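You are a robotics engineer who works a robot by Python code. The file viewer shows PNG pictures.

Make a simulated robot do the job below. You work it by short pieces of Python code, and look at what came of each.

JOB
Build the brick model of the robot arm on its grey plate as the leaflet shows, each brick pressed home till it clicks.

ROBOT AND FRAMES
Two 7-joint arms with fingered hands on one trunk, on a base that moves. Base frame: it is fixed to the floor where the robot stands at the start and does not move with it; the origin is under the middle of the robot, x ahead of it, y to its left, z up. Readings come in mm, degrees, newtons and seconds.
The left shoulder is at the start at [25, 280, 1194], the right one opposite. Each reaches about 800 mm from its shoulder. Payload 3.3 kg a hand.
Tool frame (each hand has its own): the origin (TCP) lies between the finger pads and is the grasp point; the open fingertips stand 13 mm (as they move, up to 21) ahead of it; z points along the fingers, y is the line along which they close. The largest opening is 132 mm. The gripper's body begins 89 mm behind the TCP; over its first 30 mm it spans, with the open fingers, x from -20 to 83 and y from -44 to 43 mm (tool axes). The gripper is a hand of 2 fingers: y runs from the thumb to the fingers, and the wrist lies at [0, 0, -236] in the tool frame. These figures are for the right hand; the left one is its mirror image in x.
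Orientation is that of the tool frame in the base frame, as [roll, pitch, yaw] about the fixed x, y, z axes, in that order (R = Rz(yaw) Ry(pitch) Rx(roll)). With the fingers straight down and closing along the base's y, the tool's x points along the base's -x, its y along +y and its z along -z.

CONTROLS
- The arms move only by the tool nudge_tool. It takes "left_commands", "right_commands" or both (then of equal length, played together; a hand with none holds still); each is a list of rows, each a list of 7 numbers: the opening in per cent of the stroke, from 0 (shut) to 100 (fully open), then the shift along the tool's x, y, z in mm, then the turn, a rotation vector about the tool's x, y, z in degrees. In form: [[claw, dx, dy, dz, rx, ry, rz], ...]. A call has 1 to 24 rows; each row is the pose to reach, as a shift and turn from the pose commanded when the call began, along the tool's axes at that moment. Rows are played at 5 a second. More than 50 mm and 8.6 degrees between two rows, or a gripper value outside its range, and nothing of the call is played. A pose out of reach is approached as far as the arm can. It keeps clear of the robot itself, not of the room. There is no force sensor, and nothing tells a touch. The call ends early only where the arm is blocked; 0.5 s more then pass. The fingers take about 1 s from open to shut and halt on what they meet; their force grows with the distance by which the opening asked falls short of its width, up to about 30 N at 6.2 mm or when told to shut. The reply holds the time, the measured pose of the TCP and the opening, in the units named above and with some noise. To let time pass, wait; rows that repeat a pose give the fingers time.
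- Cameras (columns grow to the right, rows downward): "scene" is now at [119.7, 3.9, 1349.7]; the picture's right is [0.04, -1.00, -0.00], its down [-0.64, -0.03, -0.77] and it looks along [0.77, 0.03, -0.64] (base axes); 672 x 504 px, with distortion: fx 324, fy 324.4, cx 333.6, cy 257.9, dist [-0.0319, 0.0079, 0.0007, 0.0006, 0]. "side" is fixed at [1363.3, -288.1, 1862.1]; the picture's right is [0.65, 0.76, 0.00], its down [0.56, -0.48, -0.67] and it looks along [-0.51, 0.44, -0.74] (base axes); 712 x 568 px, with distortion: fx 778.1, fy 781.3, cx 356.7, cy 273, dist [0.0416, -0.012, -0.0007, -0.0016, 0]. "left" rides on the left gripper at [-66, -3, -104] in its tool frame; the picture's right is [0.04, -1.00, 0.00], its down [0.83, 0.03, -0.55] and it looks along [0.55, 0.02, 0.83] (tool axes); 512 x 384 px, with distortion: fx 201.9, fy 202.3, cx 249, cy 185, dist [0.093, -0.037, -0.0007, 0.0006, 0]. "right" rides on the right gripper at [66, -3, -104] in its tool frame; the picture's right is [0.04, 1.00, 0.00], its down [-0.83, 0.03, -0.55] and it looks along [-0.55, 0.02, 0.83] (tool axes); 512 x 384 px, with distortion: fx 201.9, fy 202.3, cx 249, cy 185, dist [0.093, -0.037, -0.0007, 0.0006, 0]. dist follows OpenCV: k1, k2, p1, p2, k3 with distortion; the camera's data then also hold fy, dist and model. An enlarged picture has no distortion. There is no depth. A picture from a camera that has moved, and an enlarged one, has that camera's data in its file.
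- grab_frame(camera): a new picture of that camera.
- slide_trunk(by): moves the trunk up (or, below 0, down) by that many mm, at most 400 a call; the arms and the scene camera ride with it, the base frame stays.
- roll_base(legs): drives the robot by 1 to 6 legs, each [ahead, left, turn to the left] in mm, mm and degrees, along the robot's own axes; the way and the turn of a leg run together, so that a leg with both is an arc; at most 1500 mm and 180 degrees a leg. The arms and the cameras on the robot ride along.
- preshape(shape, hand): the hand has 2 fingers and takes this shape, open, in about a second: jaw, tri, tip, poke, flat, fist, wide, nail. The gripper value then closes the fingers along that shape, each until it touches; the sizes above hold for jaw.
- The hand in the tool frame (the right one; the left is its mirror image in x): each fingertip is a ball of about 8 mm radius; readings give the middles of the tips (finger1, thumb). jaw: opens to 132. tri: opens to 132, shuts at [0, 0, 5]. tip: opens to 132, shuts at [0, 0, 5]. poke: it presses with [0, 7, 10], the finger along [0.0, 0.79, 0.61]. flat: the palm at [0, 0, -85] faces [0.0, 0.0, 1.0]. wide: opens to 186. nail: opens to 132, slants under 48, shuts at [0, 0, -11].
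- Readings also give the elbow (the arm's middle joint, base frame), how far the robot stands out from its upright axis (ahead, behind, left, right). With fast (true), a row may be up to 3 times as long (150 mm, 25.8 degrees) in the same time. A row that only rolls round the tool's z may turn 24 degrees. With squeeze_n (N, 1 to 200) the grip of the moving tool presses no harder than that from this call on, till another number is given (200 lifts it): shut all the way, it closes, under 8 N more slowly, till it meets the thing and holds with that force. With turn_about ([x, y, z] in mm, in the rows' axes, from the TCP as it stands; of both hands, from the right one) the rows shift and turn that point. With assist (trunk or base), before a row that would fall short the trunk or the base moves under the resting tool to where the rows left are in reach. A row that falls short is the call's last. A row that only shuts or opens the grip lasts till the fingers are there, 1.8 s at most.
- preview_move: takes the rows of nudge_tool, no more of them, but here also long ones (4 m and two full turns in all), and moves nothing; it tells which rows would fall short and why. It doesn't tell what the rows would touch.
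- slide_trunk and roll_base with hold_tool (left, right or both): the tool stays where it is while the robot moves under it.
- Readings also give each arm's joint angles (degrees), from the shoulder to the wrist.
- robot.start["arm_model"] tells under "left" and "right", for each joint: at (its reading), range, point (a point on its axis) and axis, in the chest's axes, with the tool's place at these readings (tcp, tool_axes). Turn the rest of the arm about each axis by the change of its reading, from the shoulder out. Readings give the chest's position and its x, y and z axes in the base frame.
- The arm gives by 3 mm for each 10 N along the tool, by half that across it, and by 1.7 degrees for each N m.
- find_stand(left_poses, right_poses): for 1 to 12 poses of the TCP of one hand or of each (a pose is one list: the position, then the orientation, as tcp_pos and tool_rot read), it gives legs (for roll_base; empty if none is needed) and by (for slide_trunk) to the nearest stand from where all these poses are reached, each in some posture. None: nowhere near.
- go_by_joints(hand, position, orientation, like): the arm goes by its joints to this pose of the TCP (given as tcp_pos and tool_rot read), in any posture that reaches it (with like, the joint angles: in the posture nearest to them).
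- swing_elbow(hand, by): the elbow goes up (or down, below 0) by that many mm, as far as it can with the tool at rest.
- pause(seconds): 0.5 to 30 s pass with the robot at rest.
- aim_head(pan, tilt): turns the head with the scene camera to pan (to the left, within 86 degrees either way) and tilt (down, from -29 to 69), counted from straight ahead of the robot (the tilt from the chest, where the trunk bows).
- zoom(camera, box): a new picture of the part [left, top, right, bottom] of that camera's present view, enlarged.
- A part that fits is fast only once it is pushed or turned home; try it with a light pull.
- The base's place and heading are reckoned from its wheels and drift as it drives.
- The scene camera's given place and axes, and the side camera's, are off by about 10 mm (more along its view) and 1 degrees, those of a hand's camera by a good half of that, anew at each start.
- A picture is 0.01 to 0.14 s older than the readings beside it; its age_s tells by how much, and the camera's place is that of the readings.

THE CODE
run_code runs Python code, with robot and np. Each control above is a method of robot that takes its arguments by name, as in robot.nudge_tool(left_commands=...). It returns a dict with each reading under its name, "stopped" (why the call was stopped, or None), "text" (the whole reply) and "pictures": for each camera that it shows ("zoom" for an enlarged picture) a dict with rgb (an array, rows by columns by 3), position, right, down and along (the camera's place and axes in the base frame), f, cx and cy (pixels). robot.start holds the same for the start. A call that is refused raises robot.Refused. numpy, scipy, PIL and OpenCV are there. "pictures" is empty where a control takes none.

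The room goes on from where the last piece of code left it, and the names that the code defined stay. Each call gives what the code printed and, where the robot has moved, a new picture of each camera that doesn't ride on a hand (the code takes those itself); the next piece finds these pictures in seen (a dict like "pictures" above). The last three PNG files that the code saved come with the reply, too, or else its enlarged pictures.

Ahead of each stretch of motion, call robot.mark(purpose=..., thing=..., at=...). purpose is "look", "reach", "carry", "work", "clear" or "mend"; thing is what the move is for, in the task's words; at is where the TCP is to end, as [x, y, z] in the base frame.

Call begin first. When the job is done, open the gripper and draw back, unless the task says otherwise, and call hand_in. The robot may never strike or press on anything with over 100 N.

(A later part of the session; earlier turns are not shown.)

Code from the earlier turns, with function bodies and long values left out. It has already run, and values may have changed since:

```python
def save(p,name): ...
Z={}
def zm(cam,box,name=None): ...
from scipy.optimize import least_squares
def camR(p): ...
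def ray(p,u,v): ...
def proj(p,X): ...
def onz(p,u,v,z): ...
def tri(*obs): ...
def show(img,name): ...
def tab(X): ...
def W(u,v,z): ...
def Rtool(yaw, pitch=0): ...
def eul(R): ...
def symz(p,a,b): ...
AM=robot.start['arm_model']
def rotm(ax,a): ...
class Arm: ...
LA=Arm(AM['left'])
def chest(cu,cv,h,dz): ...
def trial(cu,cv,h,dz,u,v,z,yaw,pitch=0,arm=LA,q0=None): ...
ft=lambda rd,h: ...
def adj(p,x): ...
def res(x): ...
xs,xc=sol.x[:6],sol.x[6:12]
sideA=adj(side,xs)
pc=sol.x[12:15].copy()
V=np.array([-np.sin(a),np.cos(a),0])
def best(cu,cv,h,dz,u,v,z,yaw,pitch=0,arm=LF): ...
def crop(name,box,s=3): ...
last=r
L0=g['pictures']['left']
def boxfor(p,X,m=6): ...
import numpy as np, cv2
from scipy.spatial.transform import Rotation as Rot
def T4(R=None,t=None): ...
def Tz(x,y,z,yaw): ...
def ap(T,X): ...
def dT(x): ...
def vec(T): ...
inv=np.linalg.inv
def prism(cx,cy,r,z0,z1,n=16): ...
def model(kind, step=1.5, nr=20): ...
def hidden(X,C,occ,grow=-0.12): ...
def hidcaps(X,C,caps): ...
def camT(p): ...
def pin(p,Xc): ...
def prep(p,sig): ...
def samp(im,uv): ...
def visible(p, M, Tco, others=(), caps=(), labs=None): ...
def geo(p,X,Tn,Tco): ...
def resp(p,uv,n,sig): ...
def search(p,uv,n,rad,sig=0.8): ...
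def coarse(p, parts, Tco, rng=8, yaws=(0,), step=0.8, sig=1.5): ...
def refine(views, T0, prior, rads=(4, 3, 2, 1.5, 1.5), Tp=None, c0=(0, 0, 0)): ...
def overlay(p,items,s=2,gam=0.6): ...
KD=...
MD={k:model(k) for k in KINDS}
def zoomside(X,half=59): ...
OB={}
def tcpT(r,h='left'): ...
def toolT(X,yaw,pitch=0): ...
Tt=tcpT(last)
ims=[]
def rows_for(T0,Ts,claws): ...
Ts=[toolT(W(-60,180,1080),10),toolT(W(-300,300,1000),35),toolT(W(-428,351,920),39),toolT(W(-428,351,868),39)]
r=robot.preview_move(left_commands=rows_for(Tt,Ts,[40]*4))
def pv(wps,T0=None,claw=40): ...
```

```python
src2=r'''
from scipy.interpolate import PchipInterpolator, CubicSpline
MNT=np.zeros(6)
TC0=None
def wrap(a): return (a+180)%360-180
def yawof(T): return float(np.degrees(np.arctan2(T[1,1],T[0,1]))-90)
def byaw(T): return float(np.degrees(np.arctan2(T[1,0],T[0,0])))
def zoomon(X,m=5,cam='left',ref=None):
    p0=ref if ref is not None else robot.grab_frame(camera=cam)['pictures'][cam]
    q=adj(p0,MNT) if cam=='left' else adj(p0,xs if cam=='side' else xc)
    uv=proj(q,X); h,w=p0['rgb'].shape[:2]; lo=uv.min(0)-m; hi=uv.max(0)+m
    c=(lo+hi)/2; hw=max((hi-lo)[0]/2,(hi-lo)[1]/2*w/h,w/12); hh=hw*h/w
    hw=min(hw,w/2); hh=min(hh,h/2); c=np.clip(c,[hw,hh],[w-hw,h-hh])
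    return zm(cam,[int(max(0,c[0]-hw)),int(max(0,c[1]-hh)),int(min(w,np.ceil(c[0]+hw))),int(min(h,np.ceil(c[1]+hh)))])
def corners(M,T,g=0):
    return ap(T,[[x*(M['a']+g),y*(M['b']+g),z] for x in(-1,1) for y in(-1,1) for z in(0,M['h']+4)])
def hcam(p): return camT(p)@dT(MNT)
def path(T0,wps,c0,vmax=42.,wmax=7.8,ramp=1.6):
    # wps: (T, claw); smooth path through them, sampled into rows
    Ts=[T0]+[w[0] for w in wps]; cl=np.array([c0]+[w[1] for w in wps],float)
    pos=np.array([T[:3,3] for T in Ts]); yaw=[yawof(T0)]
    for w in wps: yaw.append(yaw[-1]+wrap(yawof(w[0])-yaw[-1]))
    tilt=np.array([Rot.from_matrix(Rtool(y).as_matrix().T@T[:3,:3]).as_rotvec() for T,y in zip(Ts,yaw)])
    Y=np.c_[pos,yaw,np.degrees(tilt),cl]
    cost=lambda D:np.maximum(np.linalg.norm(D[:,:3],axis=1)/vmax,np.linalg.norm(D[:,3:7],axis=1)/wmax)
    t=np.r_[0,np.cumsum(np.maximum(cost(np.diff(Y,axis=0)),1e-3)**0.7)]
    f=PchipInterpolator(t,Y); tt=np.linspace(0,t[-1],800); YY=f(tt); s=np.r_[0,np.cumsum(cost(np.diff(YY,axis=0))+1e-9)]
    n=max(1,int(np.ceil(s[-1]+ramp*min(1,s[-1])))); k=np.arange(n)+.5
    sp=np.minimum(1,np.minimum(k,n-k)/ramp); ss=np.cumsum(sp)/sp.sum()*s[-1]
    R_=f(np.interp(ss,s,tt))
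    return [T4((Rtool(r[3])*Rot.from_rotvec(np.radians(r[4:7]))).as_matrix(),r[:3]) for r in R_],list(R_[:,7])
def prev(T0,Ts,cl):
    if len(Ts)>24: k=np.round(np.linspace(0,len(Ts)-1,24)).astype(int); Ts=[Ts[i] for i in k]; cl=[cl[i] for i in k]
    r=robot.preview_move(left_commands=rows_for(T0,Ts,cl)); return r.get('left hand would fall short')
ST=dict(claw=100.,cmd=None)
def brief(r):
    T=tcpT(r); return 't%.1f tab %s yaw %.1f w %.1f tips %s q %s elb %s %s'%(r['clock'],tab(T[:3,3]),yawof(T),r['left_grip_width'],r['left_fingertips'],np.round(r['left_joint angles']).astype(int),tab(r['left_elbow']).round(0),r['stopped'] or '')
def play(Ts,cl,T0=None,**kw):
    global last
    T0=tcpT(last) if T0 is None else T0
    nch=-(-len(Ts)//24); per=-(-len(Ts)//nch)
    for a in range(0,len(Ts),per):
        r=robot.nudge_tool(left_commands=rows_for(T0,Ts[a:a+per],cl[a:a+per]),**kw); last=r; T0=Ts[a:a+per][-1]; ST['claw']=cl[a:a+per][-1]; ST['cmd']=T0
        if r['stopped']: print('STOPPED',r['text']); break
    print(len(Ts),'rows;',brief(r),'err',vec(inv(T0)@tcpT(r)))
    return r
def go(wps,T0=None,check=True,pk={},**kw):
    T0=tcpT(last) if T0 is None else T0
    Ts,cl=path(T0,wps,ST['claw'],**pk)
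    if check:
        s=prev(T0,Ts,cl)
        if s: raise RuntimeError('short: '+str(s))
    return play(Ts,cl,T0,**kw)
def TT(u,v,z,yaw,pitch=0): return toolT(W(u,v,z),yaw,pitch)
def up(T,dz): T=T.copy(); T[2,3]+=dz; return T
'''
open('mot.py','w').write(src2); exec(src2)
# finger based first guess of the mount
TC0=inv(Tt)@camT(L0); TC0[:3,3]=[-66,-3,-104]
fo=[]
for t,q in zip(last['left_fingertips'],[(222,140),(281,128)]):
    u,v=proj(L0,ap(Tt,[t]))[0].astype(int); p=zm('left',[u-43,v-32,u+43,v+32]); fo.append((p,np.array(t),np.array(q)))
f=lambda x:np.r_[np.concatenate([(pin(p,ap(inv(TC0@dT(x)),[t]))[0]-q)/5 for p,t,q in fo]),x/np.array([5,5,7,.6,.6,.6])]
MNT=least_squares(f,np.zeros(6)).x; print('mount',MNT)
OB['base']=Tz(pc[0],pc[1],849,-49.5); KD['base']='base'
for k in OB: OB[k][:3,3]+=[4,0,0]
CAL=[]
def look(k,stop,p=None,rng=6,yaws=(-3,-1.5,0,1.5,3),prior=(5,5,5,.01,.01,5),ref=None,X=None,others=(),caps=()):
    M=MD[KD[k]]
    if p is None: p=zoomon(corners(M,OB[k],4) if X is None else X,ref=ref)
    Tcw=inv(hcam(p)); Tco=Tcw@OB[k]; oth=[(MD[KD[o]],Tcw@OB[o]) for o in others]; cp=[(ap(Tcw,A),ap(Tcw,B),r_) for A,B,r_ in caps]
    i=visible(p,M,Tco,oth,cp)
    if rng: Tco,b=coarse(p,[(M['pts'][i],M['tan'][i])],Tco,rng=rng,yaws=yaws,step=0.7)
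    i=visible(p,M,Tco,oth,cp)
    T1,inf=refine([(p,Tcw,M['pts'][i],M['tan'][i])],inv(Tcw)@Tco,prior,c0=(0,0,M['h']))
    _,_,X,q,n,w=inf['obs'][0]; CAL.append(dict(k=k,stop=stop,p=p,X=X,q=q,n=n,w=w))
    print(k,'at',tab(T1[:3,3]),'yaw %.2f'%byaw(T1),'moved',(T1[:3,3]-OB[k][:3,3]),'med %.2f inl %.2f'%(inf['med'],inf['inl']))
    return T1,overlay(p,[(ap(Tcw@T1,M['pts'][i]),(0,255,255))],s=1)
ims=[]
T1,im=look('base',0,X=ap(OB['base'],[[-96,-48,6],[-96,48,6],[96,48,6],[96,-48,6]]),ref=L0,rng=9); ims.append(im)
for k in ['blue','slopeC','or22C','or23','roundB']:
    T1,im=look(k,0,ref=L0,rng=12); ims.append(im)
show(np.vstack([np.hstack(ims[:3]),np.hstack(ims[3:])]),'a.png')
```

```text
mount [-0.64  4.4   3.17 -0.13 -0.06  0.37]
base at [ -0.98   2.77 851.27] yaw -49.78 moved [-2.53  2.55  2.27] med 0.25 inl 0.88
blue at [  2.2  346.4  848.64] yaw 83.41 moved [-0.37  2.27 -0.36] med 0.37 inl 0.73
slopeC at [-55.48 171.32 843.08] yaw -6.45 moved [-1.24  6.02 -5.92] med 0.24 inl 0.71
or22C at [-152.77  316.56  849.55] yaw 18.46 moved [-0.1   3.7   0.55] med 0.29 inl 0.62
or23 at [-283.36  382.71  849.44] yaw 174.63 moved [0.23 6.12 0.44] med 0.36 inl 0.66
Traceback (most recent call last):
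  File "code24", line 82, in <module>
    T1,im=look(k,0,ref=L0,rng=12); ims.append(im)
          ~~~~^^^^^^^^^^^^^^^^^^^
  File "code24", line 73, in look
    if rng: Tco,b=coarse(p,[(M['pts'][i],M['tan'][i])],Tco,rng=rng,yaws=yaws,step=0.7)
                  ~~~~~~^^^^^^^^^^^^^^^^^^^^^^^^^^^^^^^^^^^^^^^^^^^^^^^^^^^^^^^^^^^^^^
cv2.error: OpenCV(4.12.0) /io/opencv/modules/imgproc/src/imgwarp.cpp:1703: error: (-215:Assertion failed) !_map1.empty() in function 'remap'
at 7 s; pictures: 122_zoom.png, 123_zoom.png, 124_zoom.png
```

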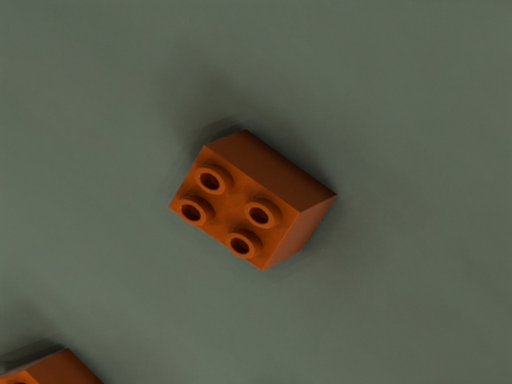

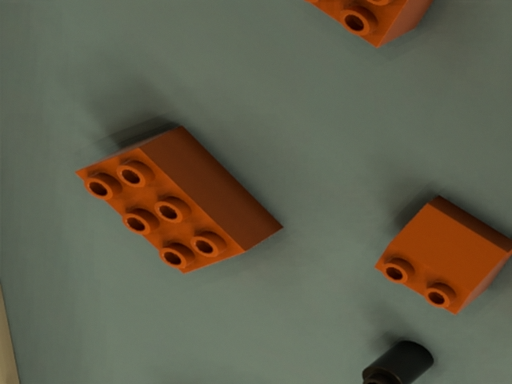

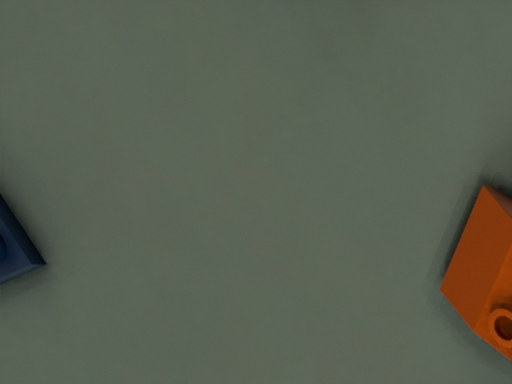

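```python
for k in ['slopeB','roundA','slopeD','yellow','blk24B']:
    try: look(k,0,ref=L0,rng=12)
    except Exception as e: print(k,'no')
for k in OB: OB[k][:3,3]+=3.5*V
Xg=OB['blk24A'][:3,3].copy(); Xg[2]=868
robot.mark(purpose="reach",thing="black 2x4 brick",at=[float(x) for x in Xg])
last=robot.slide_trunk(by=30); print(brief(last))
g=robot.grab_frame(camera='left')['pictures']['left']; print(inv(tcpT(last))@camT(g))
u,v,_=tab(Xg)
wps=[(TT(10,120,1010,0),75),(TT(-130,240,922,22),50),(TT(-320,295,915,45),40),(TT(u,v,912,63),38)]
Ts,cl=path(tcpT(last),wps,100); print(len(Ts),prev(tcpT(last),Ts,cl))
r=go(wps)
```

```text
slopeB at [-266.43  289.5   849.72] yaw -69.88 moved [-0.09  5.67  0.72] med 0.24 inl 0.63
roundA at [135.36 127.27 847.98] yaw 30.96 moved [-1.3   1.36 -1.02] med 0.26 inl 0.68
slopeD at [ 62.72 193.4  847.68] yaw 27.13 moved [-0.76  2.08 -1.32] med 0.23 inl 0.63
yellow at [ 67.63 129.92 840.95] yaw 58.33 moved [-1.14  3.64 -8.05] med 0.20 inl 0.80
blk24B at [-433.55  360.79  848.64] yaw 38.66 moved [-0.5  10.15 -0.36] med 0.34 inl 0.60
t7.9 tab [  89.86    6.44 1210.4 ] yaw -21.2 w 131.9 tips [[0.4, 73.3, 5.0], [0.5, -74.5, 4.8]] q [ 138   12 -111   88  -84   46 -110] elb [-117.   71. 1490.] 
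[[   0.04    0.83    0.55  -68.89]
 [  -1.      0.03    0.02   -3.42]
 [   0.     -0.55    0.84 -104.26]
 [   0.      0.      0.      1.  ]]
23 None
23 rows; t13.0 tab [-530.54  320.1   911.  ] yaw 63.2 w 49.9 tips [[0.5, 33.0, 4.9], [0.2, -33.5, 3.9]] q [  78  118 -111   69  -62   16 -142] elb [-505.  126. 1298.]  err [-1.67  0.33  1.   -0.    0.   -0.2 ]
at 13 s; pictures: scene, side, 127_zoom.png, 128_zoom.png, 129_zoom.png
```

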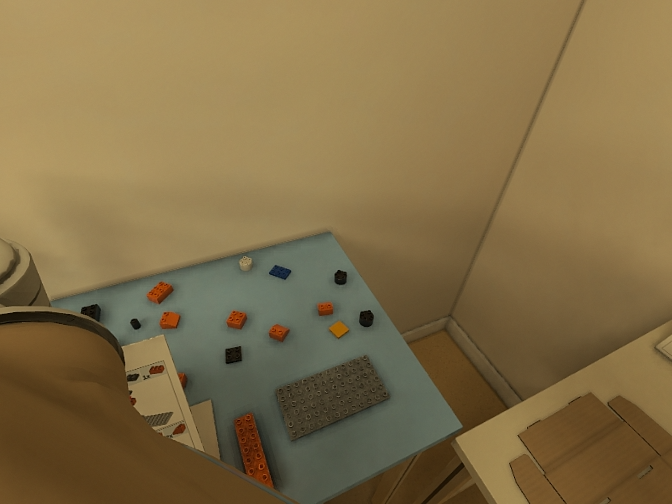

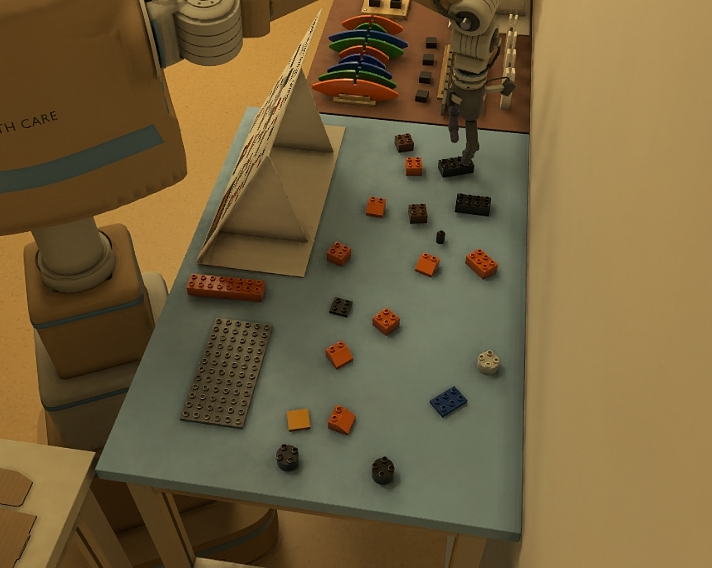

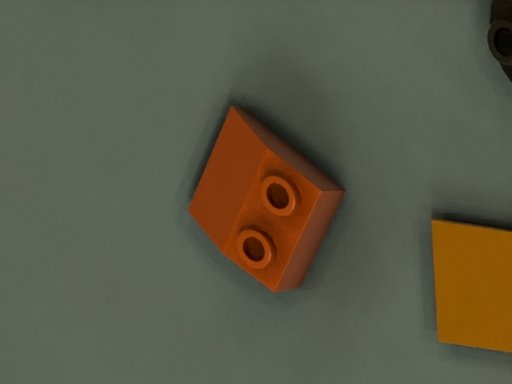

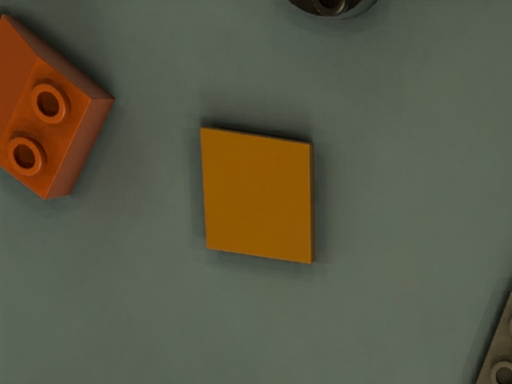

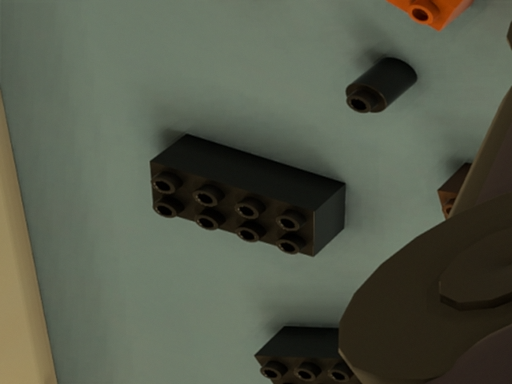

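```python
g=robot.grab_frame(camera='left'); L1=g['pictures']['left']; print(g['text'],g['taken']); print(inv(tcpT(last))@camT(L1))
show(L1['rgb'],'a.png')
T1,im=look('blk24A',1,ref=L1,rng=10); ims=[im]; print(vec(T1))
for k in ['or22A','brownA','blk24B']:
    try: T_,im=look(k,1,ref=L1,rng=10); ims.append(im)
    except Exception as e: print(k,e)
show(np.hstack(ims),'b.png')
def sidefit(k,px=None,full=False):
    M=MD[KD[k]]; X=onz(sideA,*px,849+M['h']) if px else OB[k][:3,3]+[0,0,M['h']]; p=zoomside(X); Tcw=inv(camT(p)@dT(xs))
    sym={'slope':360,'b22':90,'r22':90,'p22':90,'tile':90,'r11':10}.get(KD[k],180); bs=[]
    for y in np.arange(0,sym,5):
        Tco=Tcw@Tz(X[0],X[1],849,y); i=visible(p,M,Tco)
        bs.append(coarse(p,[(M['pts'][i][::2],M['tan'][i][::2])],Tco,rng=9,step=1.0,sig=2.0))
    Tco,b=max(bs,key=lambda a:a[1][0]); i=visible(p,M,Tco)
    T1,inf=refine([(p,Tcw,M['pts'][i],M['tan'][i])],inv(Tcw)@Tco,[5,5,.01,.01,.01,8]); print(k,tab(T1[:3,3]),byaw(T1),inf['med'],inf['inl']); return T1
OB['or22C']=sidefit('or22C',(386,317)); OB['or22C'][:3,3]+=np.array([4,0,0])+3.5*V
for k in ['slopeB','or23','blkpl','blk11','slopeC']: sidefit(k)
```

```text
taken 
[[   0.04    0.83    0.55  -66.07]
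 [  -1.      0.04    0.02   -3.93]
 [  -0.     -0.55    0.83 -102.7 ]
 [   0.      0.      0.      1.  ]]
blk24A at [-531.07  316.07  850.52] yaw 63.03 moved [-2.93 -0.58  1.52] med 0.23 inl 0.69
[593.7  606.28 850.52  -0.     0.    63.03]
or22A at [-516.73  231.72  848.76] yaw 50.92 moved [-4.13 -2.59 -0.24] med 0.44 inl 0.61
brownA at [-586.32  207.21  850.6 ] yaw 62.87 moved [-2.6 -0.5  1.6] med 0.33 inl 0.47
blk24B at [-425.77  354.72  849.8 ] yaw 39.21 moved [-2.71 -1.98  0.8 ] med 0.38 inl 0.66
or22C [-129.75  228.89  849.  ] 3.2786336820396884 0.2509902657961745 0.7052980132450332
slopeB [-264.59  282.78  849.  ] -69.77719855528547 0.24318263023737507 0.5643153526970954
or23 [-281.55  375.45  849.  ] 175.02809874193278 0.28996509116094227 0.7338308457711443
blkpl [-153.39  150.    849.  ] 31.418161202308696 0.2809134025662358 0.6834532374100719
blk11 [-334.51  299.68  849.  ] 7.05920941316936 0.25233529971911894 0.7790697674418605
slopeC [-52.57 165.32 849.  ] -6.172229865725705 0.24727224491421979 0.5975103734439834
at 13 s; pictures: a.png
```

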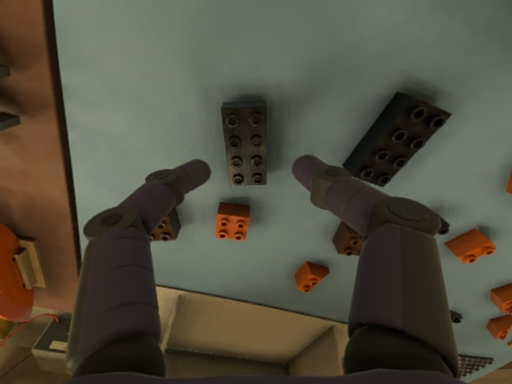

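```python
print(last['left_tcp_pos'],last['left_tool_rot'],L1['position'])
for k in range(2):
    r=robot.pause(seconds=0.5); g=robot.grab_frame(camera='left')['pictures']['left']
    print(r['left_tcp_pos'],r['left_tool_rot'],r['left_fingertips'],g['position'],(inv(tcpT(r))@camT(g))[:3,3],vec(inv(camT(L1))@camT(g)))
last=r
T1,im=look('blk24A',2,ref=g,rng=6)
show(np.hstack([im,ims[1]]),'b.png')
```

```text
[597.1, 608.5, 911.0] [180.0, 0.0, -116.8] [ 630.4  665.7 1013.7]
[595.9, 608.8, 909.7] [-179.7, 0.1, -116.9] [[0.5, 33.0, 4.9], [0.2, -33.5, 3.9]] [ 630.5  666.8 1014.3] [ -67.56   -5.16 -104.46] [-0.45 -0.51 -1.06  0.03  0.28  0.06]
[595.9, 608.8, 909.7] [-179.7, 0.1, -116.9] [[0.5, 33.0, 4.9], [0.2, -33.5, 3.9]] [ 630.6  666.8 1014.3] [ -67.61   -5.25 -104.46] [-0.36 -0.55 -1.08  0.03  0.29  0.06]
blk24A at [-531.17  316.23  851.13] yaw 63.07 moved [-2.88 -0.4   2.13] med 0.28 inl 0.66
at 14 s; pictures: scene, side, b.png
```

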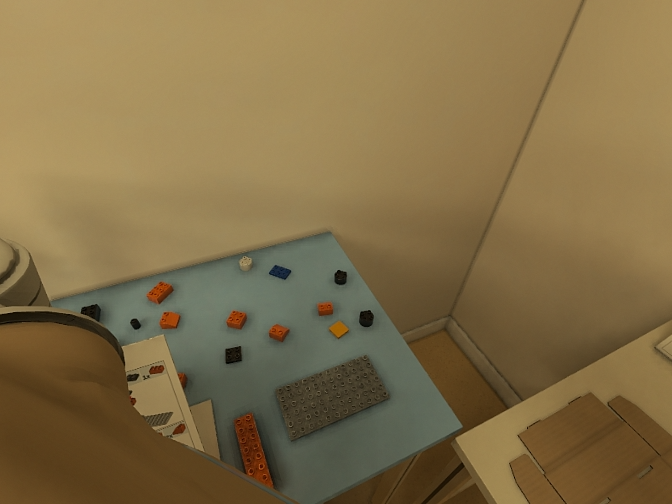

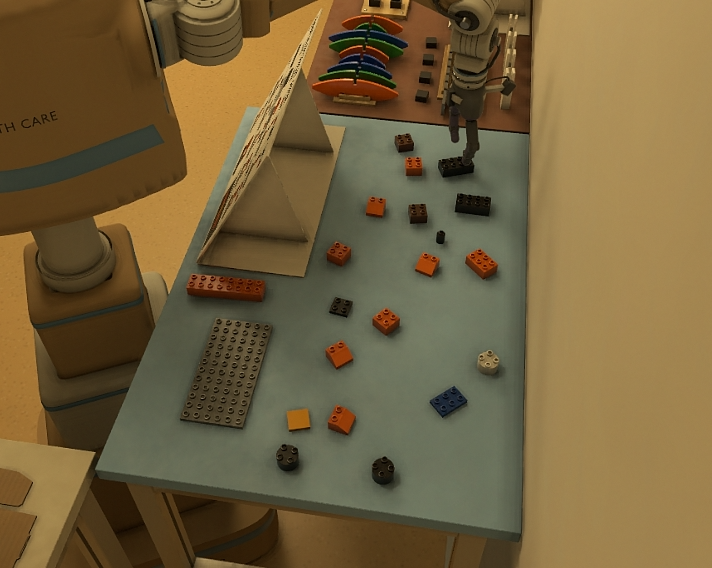

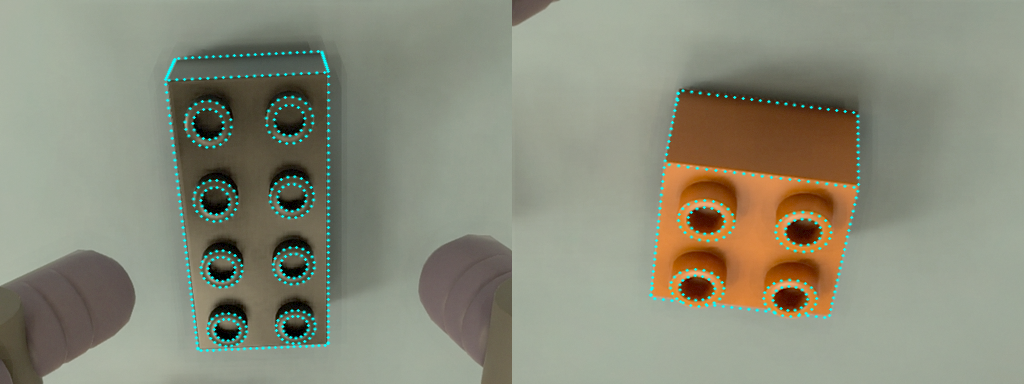

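```python
Rs=[inv(tcpT(last))@camT(g), inv(Tt)@camT(L0), inv(T4(Rot.from_euler('xyz',[180.0,0.0,-116.8],degrees=True).as_matrix(),[597.1,608.5,911.0]))@camT(L1)]
for R_ in Rs: print(Rot.from_matrix(R_[:3,:3]).as_euler('xyz',degrees=True))
TC0=T4(Rot.from_matrix([R_[:3,:3] for R_ in Rs]).mean().as_matrix(),[-66.5,-3.2,-104]); print(TC0.round(4).tolist())
def snap():
    global REF
    REF=robot.grab_frame(camera='left')['pictures']['left']; return camT(REF)@inv(TC0)
Tn=snap()
def tipcirc(p,t,r=8):
    c=ap(inv(TC0@dT(MNT)),[t])[0]; d=c/np.linalg.norm(c); e1=np.cross(d,[0,1,0]); e1/=np.linalg.norm(e1); e2=np.cross(d,e1)
    th=np.linspace(0,2*np.pi,50); return c+r*(np.cos(th)[:,None]*e1+np.sin(th)[:,None]*e2)
p=zoomon(ap(Tn,[[0,45,5],[0,-45,5]]),ref=REF); Z['tips1']=p
show(overlay(p,[(tipcirc(p,t),(255,0,0)) for t in last['left_fingertips']]),'a.png')
# geometry check: offsets per edge label
for k in ['or22A','blk24A','brownA']:
    M=MD[KD[k]]; T_,im=look(k,2,ref=REF,rng=6,prior=(5,5,5,1,1,5)); c=CAL[-1]; p=c['p']; Tcw=inv(hcam(p)); X=c['X']
    top=X[:,2]>M['h']+1; bot=X[:,2]<0.01
    st=np.array(M['studs']); d=X[:,None,:2]-st[None]; j=np.linalg.norm(d,axis=2).argmin(1); d=d[np.arange(len(X)),j]; rr=np.linalg.norm(d,axis=1); d/=rr[:,None]
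    def f(x):
        Y=X.copy(); Y[top,2]+=x[6]; Y[bot,2]-=x[7]; o=top&(rr>4); i=top&(rr<4); Y[o,:2]+=x[8]*d[o]; Y[i,:2]+=x[9]*d[i]
        Y[~top,0]*=1+x[10]/M['a']; Y[~top,1]*=1+x[10]/M['b']
        return np.r_[((pin(p,ap(Tcw@T_@dT(x[:6]),Y))-c['q'])*c['n']).sum(1)*c['w'],x[3:5]/0.1]
    s=least_squares(f,np.zeros(11),loss='soft_l1',f_scale=0.4); print(k,'hs,HB,ro,ri,half +',s.x[6:],s.x[:6])
```

```text
[-33.53  -0.02 -87.71]
[-33.51  -0.13 -87.7 ]
[-33.46   0.   -87.5 ]
[[0.0412, 0.8332, 0.5515, -66.5], [-0.9991, 0.0339, 0.0235, -3.2], [0.0008, -0.552, 0.8339, -104.0], [0.0, 0.0, 0.0, 1.0]]
or22A at [-516.58  231.43  849.31] yaw 51.07 moved [-4.26 -2.89  0.31] med 0.32 inl 0.67
or22A hs,HB,ro,ri,half + [-0.19 -0.23 -0.06 -0.06 -0.2 ] [ 1.75  0.1   1.84  0.01 -0.1  -0.01]
blk24A at [-531.    315.93  850.81] yaw 63.10 moved [-3.   -0.73  1.81] med 0.21 inl 0.72
blk24A hs,HB,ro,ri,half + [ 0.57  0.33  0.05 -0.01 -0.06] [-0.11  0.02 -0.71 -0.01  0.06 -0.08]
brownA at [-586.61  204.85  848.96] yaw 62.85 moved [-4.59 -1.81 -0.04] med 0.23 inl 0.42
brownA hs,HB,ro,ri,half + [ 0.09  0.15 -0.04 -0.03  0.09] [-1.08  0.69 -1.05  0.    0.    0.04]
at 14 s; pictures: a.png
```

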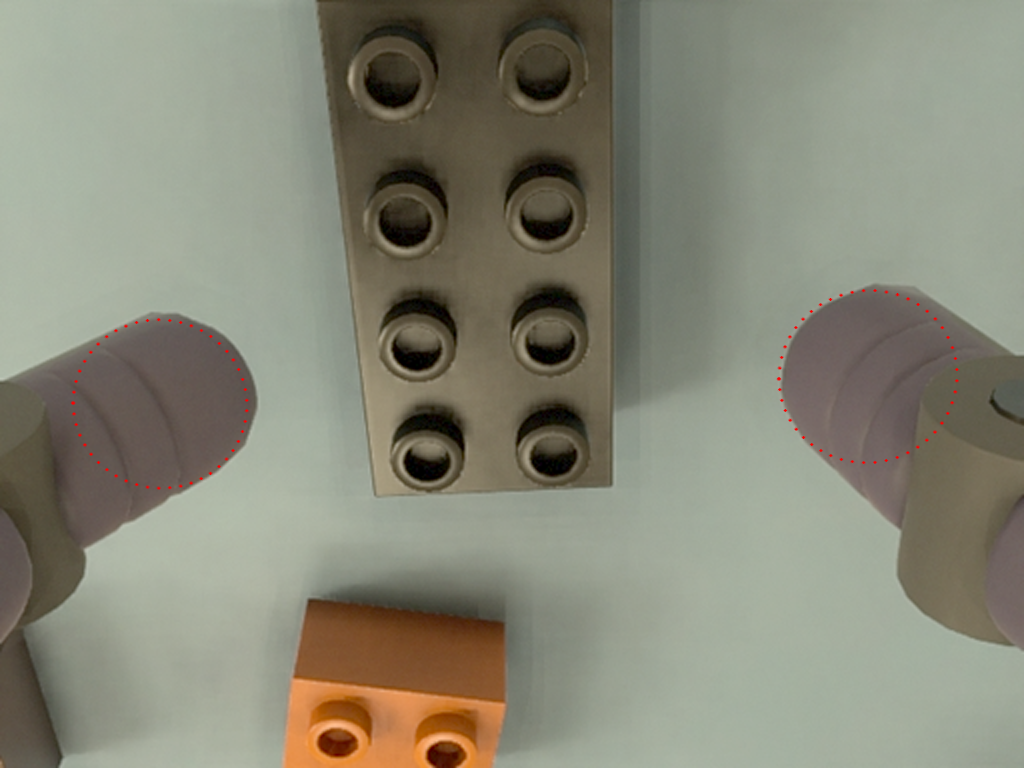

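```python
import time
def cur(wait=0.0):
    if wait: time.sleep(wait)
    return snap()
def pick_pose(k,psi,hgt=13.5,off=(0,0),tipz=4.5,pitch=0):
    T=OB[k]; X=ap(T,[[off[0],off[1],hgt]])[0]; R=Rtool(psi,pitch).as_matrix(); return T4(R,X-R@[0,0,tipz])
OB['blk24A'],im=look('blk24A',2,ref=REF,rng=0)
Tg=pick_pose('blk24A',byaw(OB['blk24A'])); print(tab(Tg[:3,3]))
T0=cur()
Ts,cl=path(T0,[(up(Tg,18),38),(Tg,38)],38,vmax=18)
Ts+=[Tg]; cl+=[0]
robot.mark(purpose="reach",thing="black 2x4 brick",at=[float(x) for x in Tg[:3,3]])
print(prev(T0,Ts+[up(Tg,60)],cl+[0]))
r=play(Ts,cl,T0)
Tn=cur(0.4); print('pose err',vec(inv(Tg)@Tn))
def fingers(r=None):
    r=last if r is None else r; out=[]
    for t in r['left_fingertips']:
        t=np.array(t); s=np.sign(t[1]); out+= [(t,t+[0,s*14,-24],9.2),(t+[0,s*14,-24],t+[0,s*30,-60],12.5)]
    return out
HELD={}
def held(k,guess=None,prior=(2,1,2,2,4,2),rng=3,p=None,others=(),s=2,labs=None):
    M=MD[KD[k]]; Tn=camT(REF)@inv(TC0); Th=HELD[k] if guess is None else guess
    if p is None: p=zoomon(corners(M,Tn@Th,2),ref=REF,m=3)
    Tct=inv(TC0@dT(MNT)); caps=[(ap(Tct,A),ap(Tct,B),r_) for A,B,r_ in fingers()]; Tco=Tct@Th
    i=visible(p,M,Tco,(),caps,labs)
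    if rng: Tco,b=coarse(p,[(M['pts'][i],M['tan'][i])],Tco,rng=rng,yaws=(-3,-1.5,0,1.5,3),step=0.4)
    i=visible(p,M,Tco,(),caps,labs)
    T1,inf=refine([(p,Tct,M['pts'][i],M['tan'][i])],inv(Tct)@Tco,prior,rads=(6,4,3,2,1.5,1.5),Tp=Th,c0=(0,0,M['h']))
    print('held',k,'shift',inf['x'],'sd',inf['sd'],'med %.2f inl %.2f'%(inf['med'],inf['inl']),'top in tool',ap(T1,[0,0,M['h']]))
    return T1,overlay(p,[(ap(Tct@T1,M['pts'][i]),(0,255,255))],s=s)
HELD['blk24A'],im=held('blk24A',inv(Tn)@OB['blk24A']); show(im,'a.png'); print(vec(inv(Tg)@Tn@HELD['blk24A']@inv(OB['blk24A'])@Tg))
```

```text
blk24A at [-529.49  318.96  850.  ] yaw 62.86 moved [0.29 0.1  1.  ] med 0.45 inl 0.31
[-529.49  318.96  868.  ]
None
5 rows; t17.3 tab [-529.83  317.25  869.6 ] yaw 62.6 w 28.0 tips [[-0.6, 20.8, 5.4], [0.5, -20.9, 3.3]] q [  84  115 -124   67  -54   17 -140] elb [-501.  137. 1278.]  err [ 1.46  0.96 -1.6  -0.2   0.1   0.26]
pose err [ 1.3  -0.31 -2.18 -0.17  0.14  0.11]
held blk24A shift [-0.24 -0.92  0.66 -0.38 -0.68  0.23] sd [0.09 0.05 0.21 0.46 0.24 0.13] med 0.45 inl 0.31 top in tool [-1.06 -0.61  0.32]
[ 0.23 -0.93 -0.66  0.38 -0.68 -0.23]
at 17 s; pictures: scene, side, a.png
```

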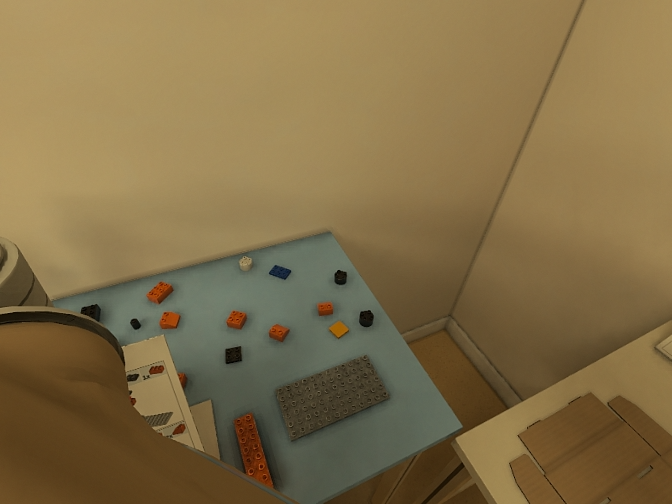

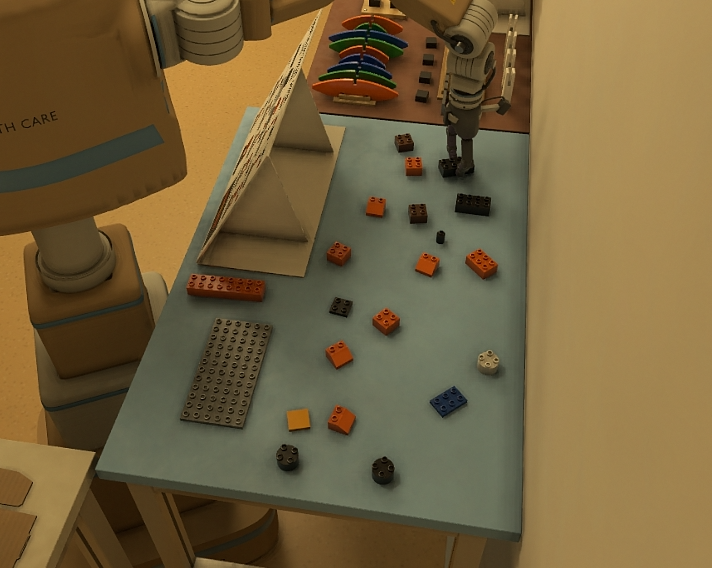

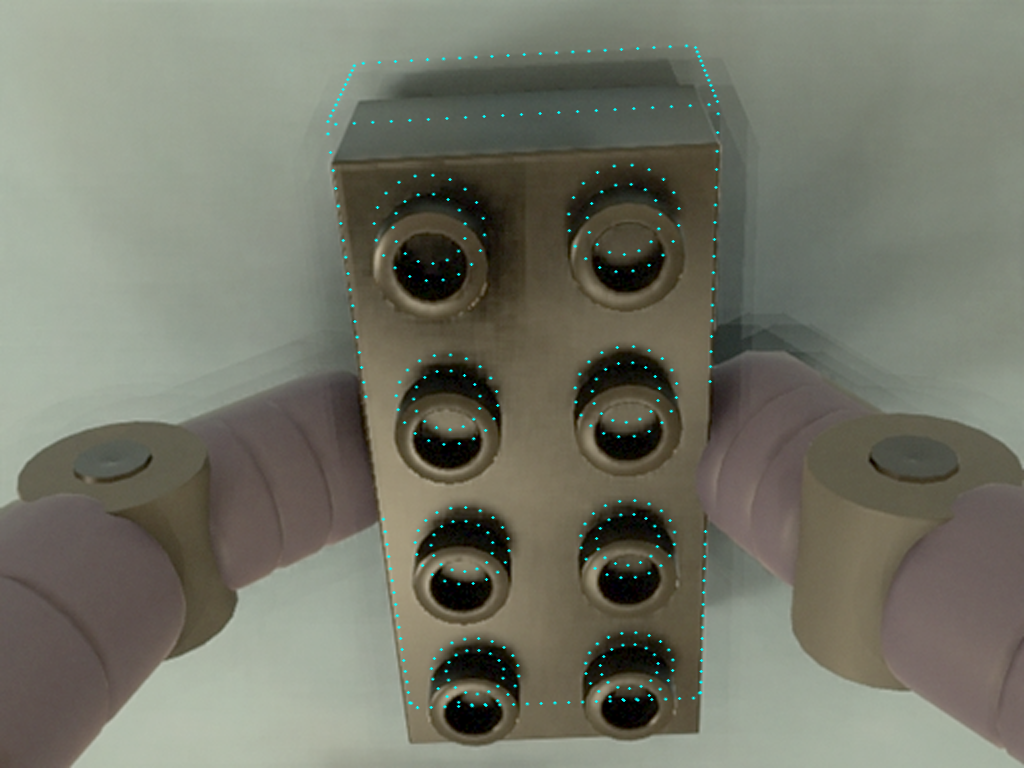

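```python
CAL.pop()
OB['blk24A']=Tz(593.7,606.3,851,63.07)
HELD['blk24A'],im0=held('blk24A',inv(Tn)@OB['blk24A'],rng=6,s=1); print('in world',vec(Tn@HELD['blk24A']),tab((Tn@HELD['blk24A'])[:3,3]))
def chestT(r): 
    M=np.array(r['chest axes']).T; u,_,vt=np.linalg.svd(M); return T4(u@vt,r['chest position'])
def jik(Tg,q0,center=0.3):
    Tc=inv(chestT(last))@Tg; q,e,pts=LA.ik(Tc[:3,3],Tc[:3,:3],q0,center=center,it=100); return q,e
def jpath(q0,q1,n=9,pr=True):
    C=chestT(last); out=[]
    for s in np.linspace(0,1,n):
        p,R,pts,_=LA.fk(np.array(q0)*(1-s)+np.array(q1)*s); T=C@T4(R,p); out.append(np.r_[tab(T[:3,3]),yawof(T),np.degrees(np.arccos(-T[2,2])),tab(ap(C,pts[3]))[2]])
    out=np.array(out)
    if pr: print(out.round(0))
    return out
robot.mark(purpose="carry",thing="black 2x4 brick",at=[float(x) for x in W(-48,16,875)])
r=go([(up(Tg,65),0)],T0=Tg,pk=dict(vmax=25))
Tn=cur(0.4); print('pose err',vec(inv(up(Tg,65))@Tn))
HELD['blk24A'],im=held('blk24A',rng=3,s=1); show(np.hstack([im0,im]),'a.png')
q0=last['left_joint angles']; Tb=TT(-45,18,935,-49.7)
q1,e=jik(Tb,[90,30,-115,125,-68,-15,-115]); print(q1,e); jpath(q0,q1)
```

```text
held blk24A shift [-1.38 -3.51  0.29  0.35  0.15 -0.11] sd [0.09 0.04 0.17 0.33 0.2  0.1 ] med 0.44 inl 0.46 top in tool [ 2.12 -0.64 -0.31]
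in world [596.08 603.48 851.29   0.23   0.33  62.96] [-527.4   316.06  851.29]
5 rows; t18.7 tab [-529.92  316.67  934.9 ] yaw 62.6 w 28.0 tips [[-0.6, 20.8, 5.4], [0.5, -20.9, 3.3]] q [  74  120 -104   72  -65   16 -142] elb [-512.  121. 1315.]  err [ 1.95  1.27 -1.9  -0.1   0.1   0.26]
pose err [ 0.82 -0.16 -2.5  -0.1   0.08  0.19]
held blk24A shift [ 0.39  0.1   1.1  -0.    0.63 -0.25] sd [0.06 0.04 0.15 0.35 0.16 0.1 ] med 0.33 inl 0.48 top in tool [ 1.74 -0.54 -1.41]
[ 100.97   31.96 -117.53  132.38  -67.78   -7.6  -111.77] 7.587355731881868e-05
[[-533.  315.  936.   63.    0. 1312.]
 [-420.  319.  903.   49.    5. 1292.]
 [-313.  301.  886.   36.    8. 1278.]
 [-220.  265.  882.   22.   10. 1270.]
 [-145.  217.  887.    7.   10. 1269.]
 [ -91.  163.  898.   -7.    9. 1275.]
 [ -58.  108.  911.  -22.    7. 1286.]
 [ -43.   58.  924.  -36.    4. 1301.]
 [ -45.   18.  935.  -50.    0. 1320.]]
at 19 s; pictures: scene, side, a.png
```

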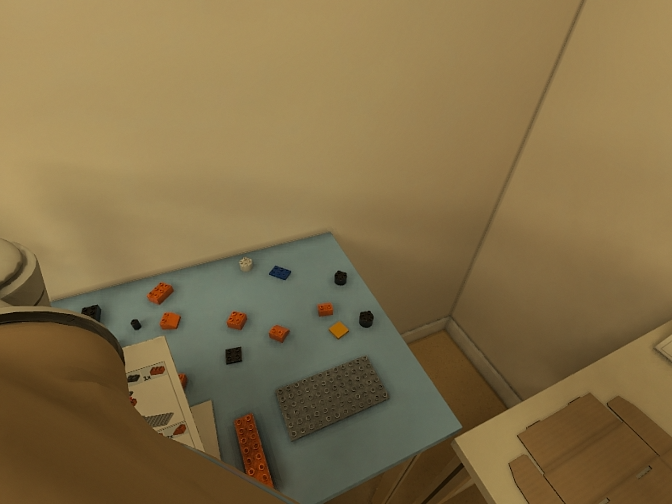

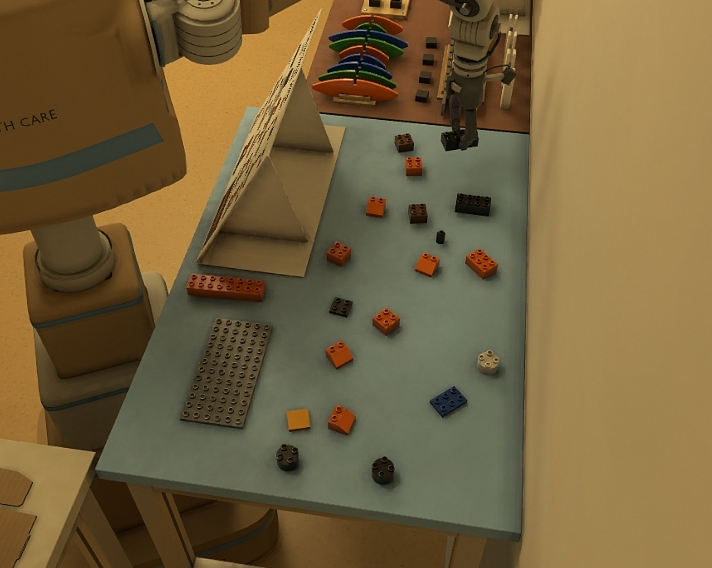

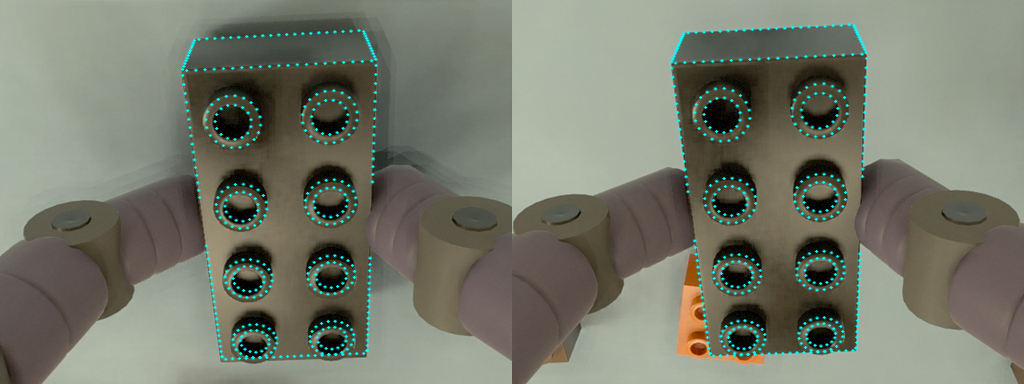

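```python
def jik1(Tg,q0,j1,C=None):
    C=chestT(last) if C is None else C
    A=Arm(AM['left']); A.rng=A.rng.copy(); A.rng[0]=[j1-2.01,j1+2.01]; q0=np.array(q0,float); q0[0]=j1
    Tc=inv(C)@Tg; q,e,pts=A.ik(Tc[:3,3],Tc[:3,:3],q0,it=100); return q,e
def dev(o):
    a,b=o[0,:3],o[-1,:3]; d=(b-a)/np.linalg.norm(b-a); r=o[:,:3]-a; return np.linalg.norm(r-(r@d)[:,None]*d,axis=1).max()
for zs in (935,965):
  for j1s in (None,85):
    qs=np.array(q0,float)
    if zs!=935 or j1s:
        qs,e=jik1(up(Tg,zs-868),q0,j1s or 64)
        if e>1: print('start no',zs,j1s); continue
    for ze in (935,970,1010):
        for j1 in (90,100,110,120):
            q1,e=jik1(TT(-45,18,ze,-49.7),[90,30,-115,125,-68,-15,-115],j1)
            if e>1: continue
            o=jpath(qs,q1,n=21,pr=False); print(zs,qs[[0,2,4]].round(),ze,q1.round(),'min z %.0f dip %.0f dev %.0f tilt %.0f'%(o[:,2].min(),min(o[0,2],o[-1,2])-o[:,2].min(),dev(o),o[:,4].max()))
```

```text
935 [  74. -104.  -65.] 935 [  90.   35. -102.  132.  -81.   -9. -112.] min z 888 dip 47 dev 118 tilt 11
935 [  74. -104.  -65.] 935 [ 100.   32. -116.  132.  -69.   -8. -112.] min z 882 dip 53 dev 131 tilt 10
935 [  74. -104.  -65.] 935 [ 110.   27. -131.  133.  -55.   -7. -111.] min z 876 dip 59 dev 147 tilt 11
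935 [  74. -104.  -65.] 970 [ 100.   35. -105.  136.  -78.   -1. -109.] min z 897 dip 39 dev 130 tilt 13
935 [  74. -104.  -65.] 970 [ 110.   32. -119.  136.  -66.   -1. -109.] min z 891 dip 44 dev 144 tilt 13
935 [  74. -104.  -65.] 970 [ 120.   25. -134.  136.  -51.   -1. -108.] min z 885 dip 51 dev 160 tilt 15
935 [  74. -104.  -65.] 1010 [ 110.   35. -106.  138.  -75.    7. -107.] min z 905 dip 31 dev 143 tilt 16
935 [  74. -104.  -65.] 1010 [ 120.   32. -120.  138.  -63.    7. -107.] min z 899 dip 36 dev 157 tilt 18
935 [  85. -103.  -75.] 935 [  90.   35. -102.  132.  -81.   -9. -112.] min z 913 dip 22 dev 145 tilt 5
935 [  85. -103.  -75.] 935 [ 100.   32. -116.  132.  -69.   -8. -112.] min z 908 dip 27 dev 160 tilt 3
935 [  85. -103.  -75.] 935 [ 110.   27. -131.  133.  -55.   -7. -111.] min z 903 dip 32 dev 178 tilt 6
935 [  85. -103.  -75.] 970 [ 100.   35. -105.  136.  -78.   -1. -109.] min z 921 dip 14 dev 155 tilt 6
935 [  85. -103.  -75.] 970 [ 110.   32. -119.  136.  -66.   -1. -109.] min z 916 dip 19 dev 171 tilt 8
935 [  85. -103.  -75.] 970 [ 120.   25. -134.  136.  -51.   -1. -108.] min z 910 dip 25 dev 190 tilt 11
935 [  85. -103.  -75.] 1010 [ 110.   35. -106.  138.  -75.    7. -107.] min z 925 dip 10 dev 167 tilt 11
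935 [  85. -103.  -75.] 1010 [ 120.   32. -120.  138.  -63.    7. -107.] min z 920 dip 15 dev 183 tilt 14
965 [ 64. -97. -65.] 935 [  90.   35. -102.  132.  -81.   -9. -112.] min z 884 dip 51 dev 107 tilt 14
965 [ 64. -97. -65.] 935 [ 100.   32. -116.  132.  -69.   -8. -112.] min z 878 dip 57 dev 118 tilt 14
965 [ 64. -97. -65.] 935 [ 110.   27. -131.  133.  -55.   -7. -111.] min z 872 dip 63 dev 132 tilt 15
965 [ 64. -97. -65.] 970 [ 100.   35. -105.  136.  -78.   -1. -109.] min z 896 dip 69 dev 118 tilt 16
965 [ 64. -97. -65.] 970 [ 110.   32. -119.  136.  -66.   -1. -109.] min z 891 dip 74 dev 130 tilt 17
965 [ 64. -97. -65.] 970 [ 120.   25. -134.  136.  -51.   -1. -108.] min z 884 dip 81 dev 145 tilt 18
965 [ 64. -97. -65.] 1010 [ 110.   35. -106.  138.  -75.    7. -107.] min z 908 dip 57 dev 131 tilt 20
965 [ 64. -97. -65.] 1010 [ 120.   32. -120.  138.  -63.    7. -107.] min z 902 dip 63 dev 144 tilt 21
start no 965 85
at 19 s; pictures: none, as the robot has not moved
```

```python
def simrows(q,Ts,C,w=np.ones(7),pr=True,sub=2,lim=0.3):
    q=np.array(q,float); out=[]
    lo=LA.rng[:,0]+lim; hi=LA.rng[:,1]-lim
    for T in Ts:
        Tc=inv(C)@T
        for k in range(30):
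            pp,RR,pts,axs=LA.fk(q); e=np.r_[Tc[:3,3]-pp,200*Rot.from_matrix(Tc[:3,:3]@RR.T).as_rotvec()]
            if np.linalg.norm(e)<0.1: break
            e=e*min(1,15/np.linalg.norm(e)); J=np.vstack([np.cross(axs,pp-pts).T,200*axs.T]); ww=w.copy()
            for _ in range(3):
                Jw=J*ww; dq=np.degrees(ww*(Jw.T@np.linalg.solve(Jw@Jw.T+25*np.eye(6),e))); bad=((q<=lo)&(dq<0))|((q>=hi)&(dq>0))
                if not (bad&(ww>0)).any(): break
                ww[bad]=0
            q=np.clip(q+dq,lo,hi)
        out.append(np.r_[q,np.linalg.norm(e),tab(T[:3,3]),tab(ap(C,pts[3]))[2]])
    out=np.array(out)
    if pr: print(out.round(0))
    return out
C_=chestT(last); print(last['chest position'],last['chest axes'])
qa=np.array(last['left_joint angles']); p_,R_,_,_=LA.fk(qa); Tm=C_@T4(R_,p_)
simrows(qa,[up(Tm,-24),up(Tm,-65)],C_)
print('first trip')
T00=toolT(W(89.9,6.4,1210.4),-21.2)
Ts,cl=path(T00,[(TT(10,120,1010,0),75),(TT(-130,240,922,22),50),(TT(-320,295,915,45),40),(TT(-531,319,912,63),38)],100)
o=simrows([138,12,-111,88,-84,46,-110],Ts,C_)
print('return')
Ts,cl=path(Tm,[(TT(-350,290,925,35),0),(TT(-150,210,925,-5),0),(TT(-45,18,925,-49.7),0)],0)
o=simrows(qa,Ts,C_)
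```

```text
[356.4, -77.2, 1284.7] [[0.9324, -0.3614, -0.0098], [0.3614, 0.9324, -0.0021], [0.0099, -0.0016, 1.0]]
[[  78.  119. -111.   71.  -61.   16. -141.    0. -533.  315.  912. 1300.]
 [  85.  115. -124.   67.  -54.   16. -140.    0. -533.  315.  871. 1278.]]
first trip
[[ 136.   12. -111.   88.  -83.   44. -109.    0.   88.   11. 1199. 1484.]
 [ 132.   17. -111.   94.  -80.   38. -103.    0.   81.   26. 1165. 1466.]
 [ 127.   21. -111.  100.  -78.   33.  -98.    0.   72.   44. 1130. 1446.]
 [ 124.   26. -113.  104.  -76.   27.  -95.    0.   61.   62. 1096. 1426.]
 [ 120.   30. -115.  107.  -74.   22.  -92.    0.   47.   82. 1064. 1406.]
 [ 117.   35. -117.  110.  -72.   17.  -91.    0.   29.  102. 1034. 1387.]
 [ 115.   41. -120.  112.  -71.   12.  -89.    0.    7.  123. 1007. 1370.]
 [ 113.   47. -123.  114.  -70.    8.  -90.    0.  -18.  144.  983. 1354.]
 [ 111.   53. -125.  114.  -68.    4.  -91.    0.  -44.  166.  962. 1339.]
 [ 110.   59. -128.  114.  -67.    1.  -94.    0.  -71.  190.  944. 1326.]
 [ 110.   65. -130.  112.  -67.   -0.  -98.    0. -100.  214.  930. 1315.]
 [ 111.   71. -132.  109.  -67.   -1. -102.    0. -130.  240.  922. 1306.]
 [ 113.   79. -133.  107.  -70.   -2. -105.    0. -164.  261.  920. 1297.]
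 [ 116.   87. -132.  106.  -74.   -3. -108.    0. -202.  273.  918. 1283.]
 [ 118.   95. -130.  105.  -79.   -6. -112.    0. -242.  282.  917. 1265.]
 [ 119.  103. -126.  103.  -84.   -8. -117.    0. -281.  288.  916. 1248.]
 [ 112.  109. -118.  100.  -84.   -8. -121.    0. -321.  295.  915. 1247.]
 [ 108.  113. -113.   95.  -84.   -8. -126.    0. -361.  303.  914. 1246.]
 [ 106.  116. -111.   89.  -84.   -7. -132.    0. -400.  309.  913. 1245.]
 [ 105.  119. -109.   83.  -83.   -6. -138.    0. -440.  313.  913. 1247.]
 [ 102.  120. -107.   74.  -82.   -4. -145.    0. -481.  317.  912. 1250.]
 [ 101.  120. -107.   65.  -80.   -1. -151.    0. -518.  319.  912. 1254.]
 [ 100.  120. -108.   62.  -79.    0. -154.    0. -531.  319.  912. 1255.]]
return
[[  74.  120. -103.   75.  -65.   14. -141.    0. -521.  315.  935. 1312.]
 [  75.  120. -101.   83.  -66.   11. -138.    0. -484.  313.  932. 1311.]
 [  75.  118. -100.   90.  -67.    7. -136.    0. -445.  309.  929. 1309.]
 [  76.  116.  -98.   96.  -68.    4. -134.    0. -406.  303.  926. 1306.]
 [  76.  112.  -97.  101.  -69.    1. -132.    0. -368.  295.  925. 1302.]
 [  76.  109.  -95.  106.  -71.   -1. -130.    0. -330.  284.  925. 1298.]
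 [  76.  104.  -94.  110.  -73.   -3. -128.    0. -292.  274.  925. 1292.]
 [  77.   98.  -92.  113.  -75.   -4. -127.    0. -254.  262.  925. 1286.]
 [  77.   92.  -91.  115.  -77.   -6. -126.    0. -218.  249.  925. 1279.]
 [  78.   86.  -91.  116.  -79.   -7. -126.    0. -183.  233.  925. 1273.]
 [  79.   80.  -90.  118.  -81.   -8. -125.    0. -153.  213.  925. 1268.]
 [  79.   74.  -90.  120.  -82.   -8. -124.    0. -128.  189.  925. 1263.]
 [  80.   67.  -91.  122.  -83.   -9. -123.    0. -105.  162.  925. 1258.]
 [  82.   61.  -93.  125.  -84.  -10. -121.    0.  -86.  133.  925. 1257.]
 [  83.   54.  -95.  127.  -84.  -10. -119.    0.  -70.  100.  925. 1258.]
 [  84.   46.  -97.  129.  -84.  -10. -117.    0.  -57.   65.  925. 1258.]
 [  85.   38.  -99.  130.  -84.  -11. -115.    0.  -47.   30.  925. 1258.]
 [  85.   36.  -99.  131.  -84.  -11. -114.    0.  -45.   18.  925. 1258.]]
at 19 s; pictures: none, as the robot has not moved
```

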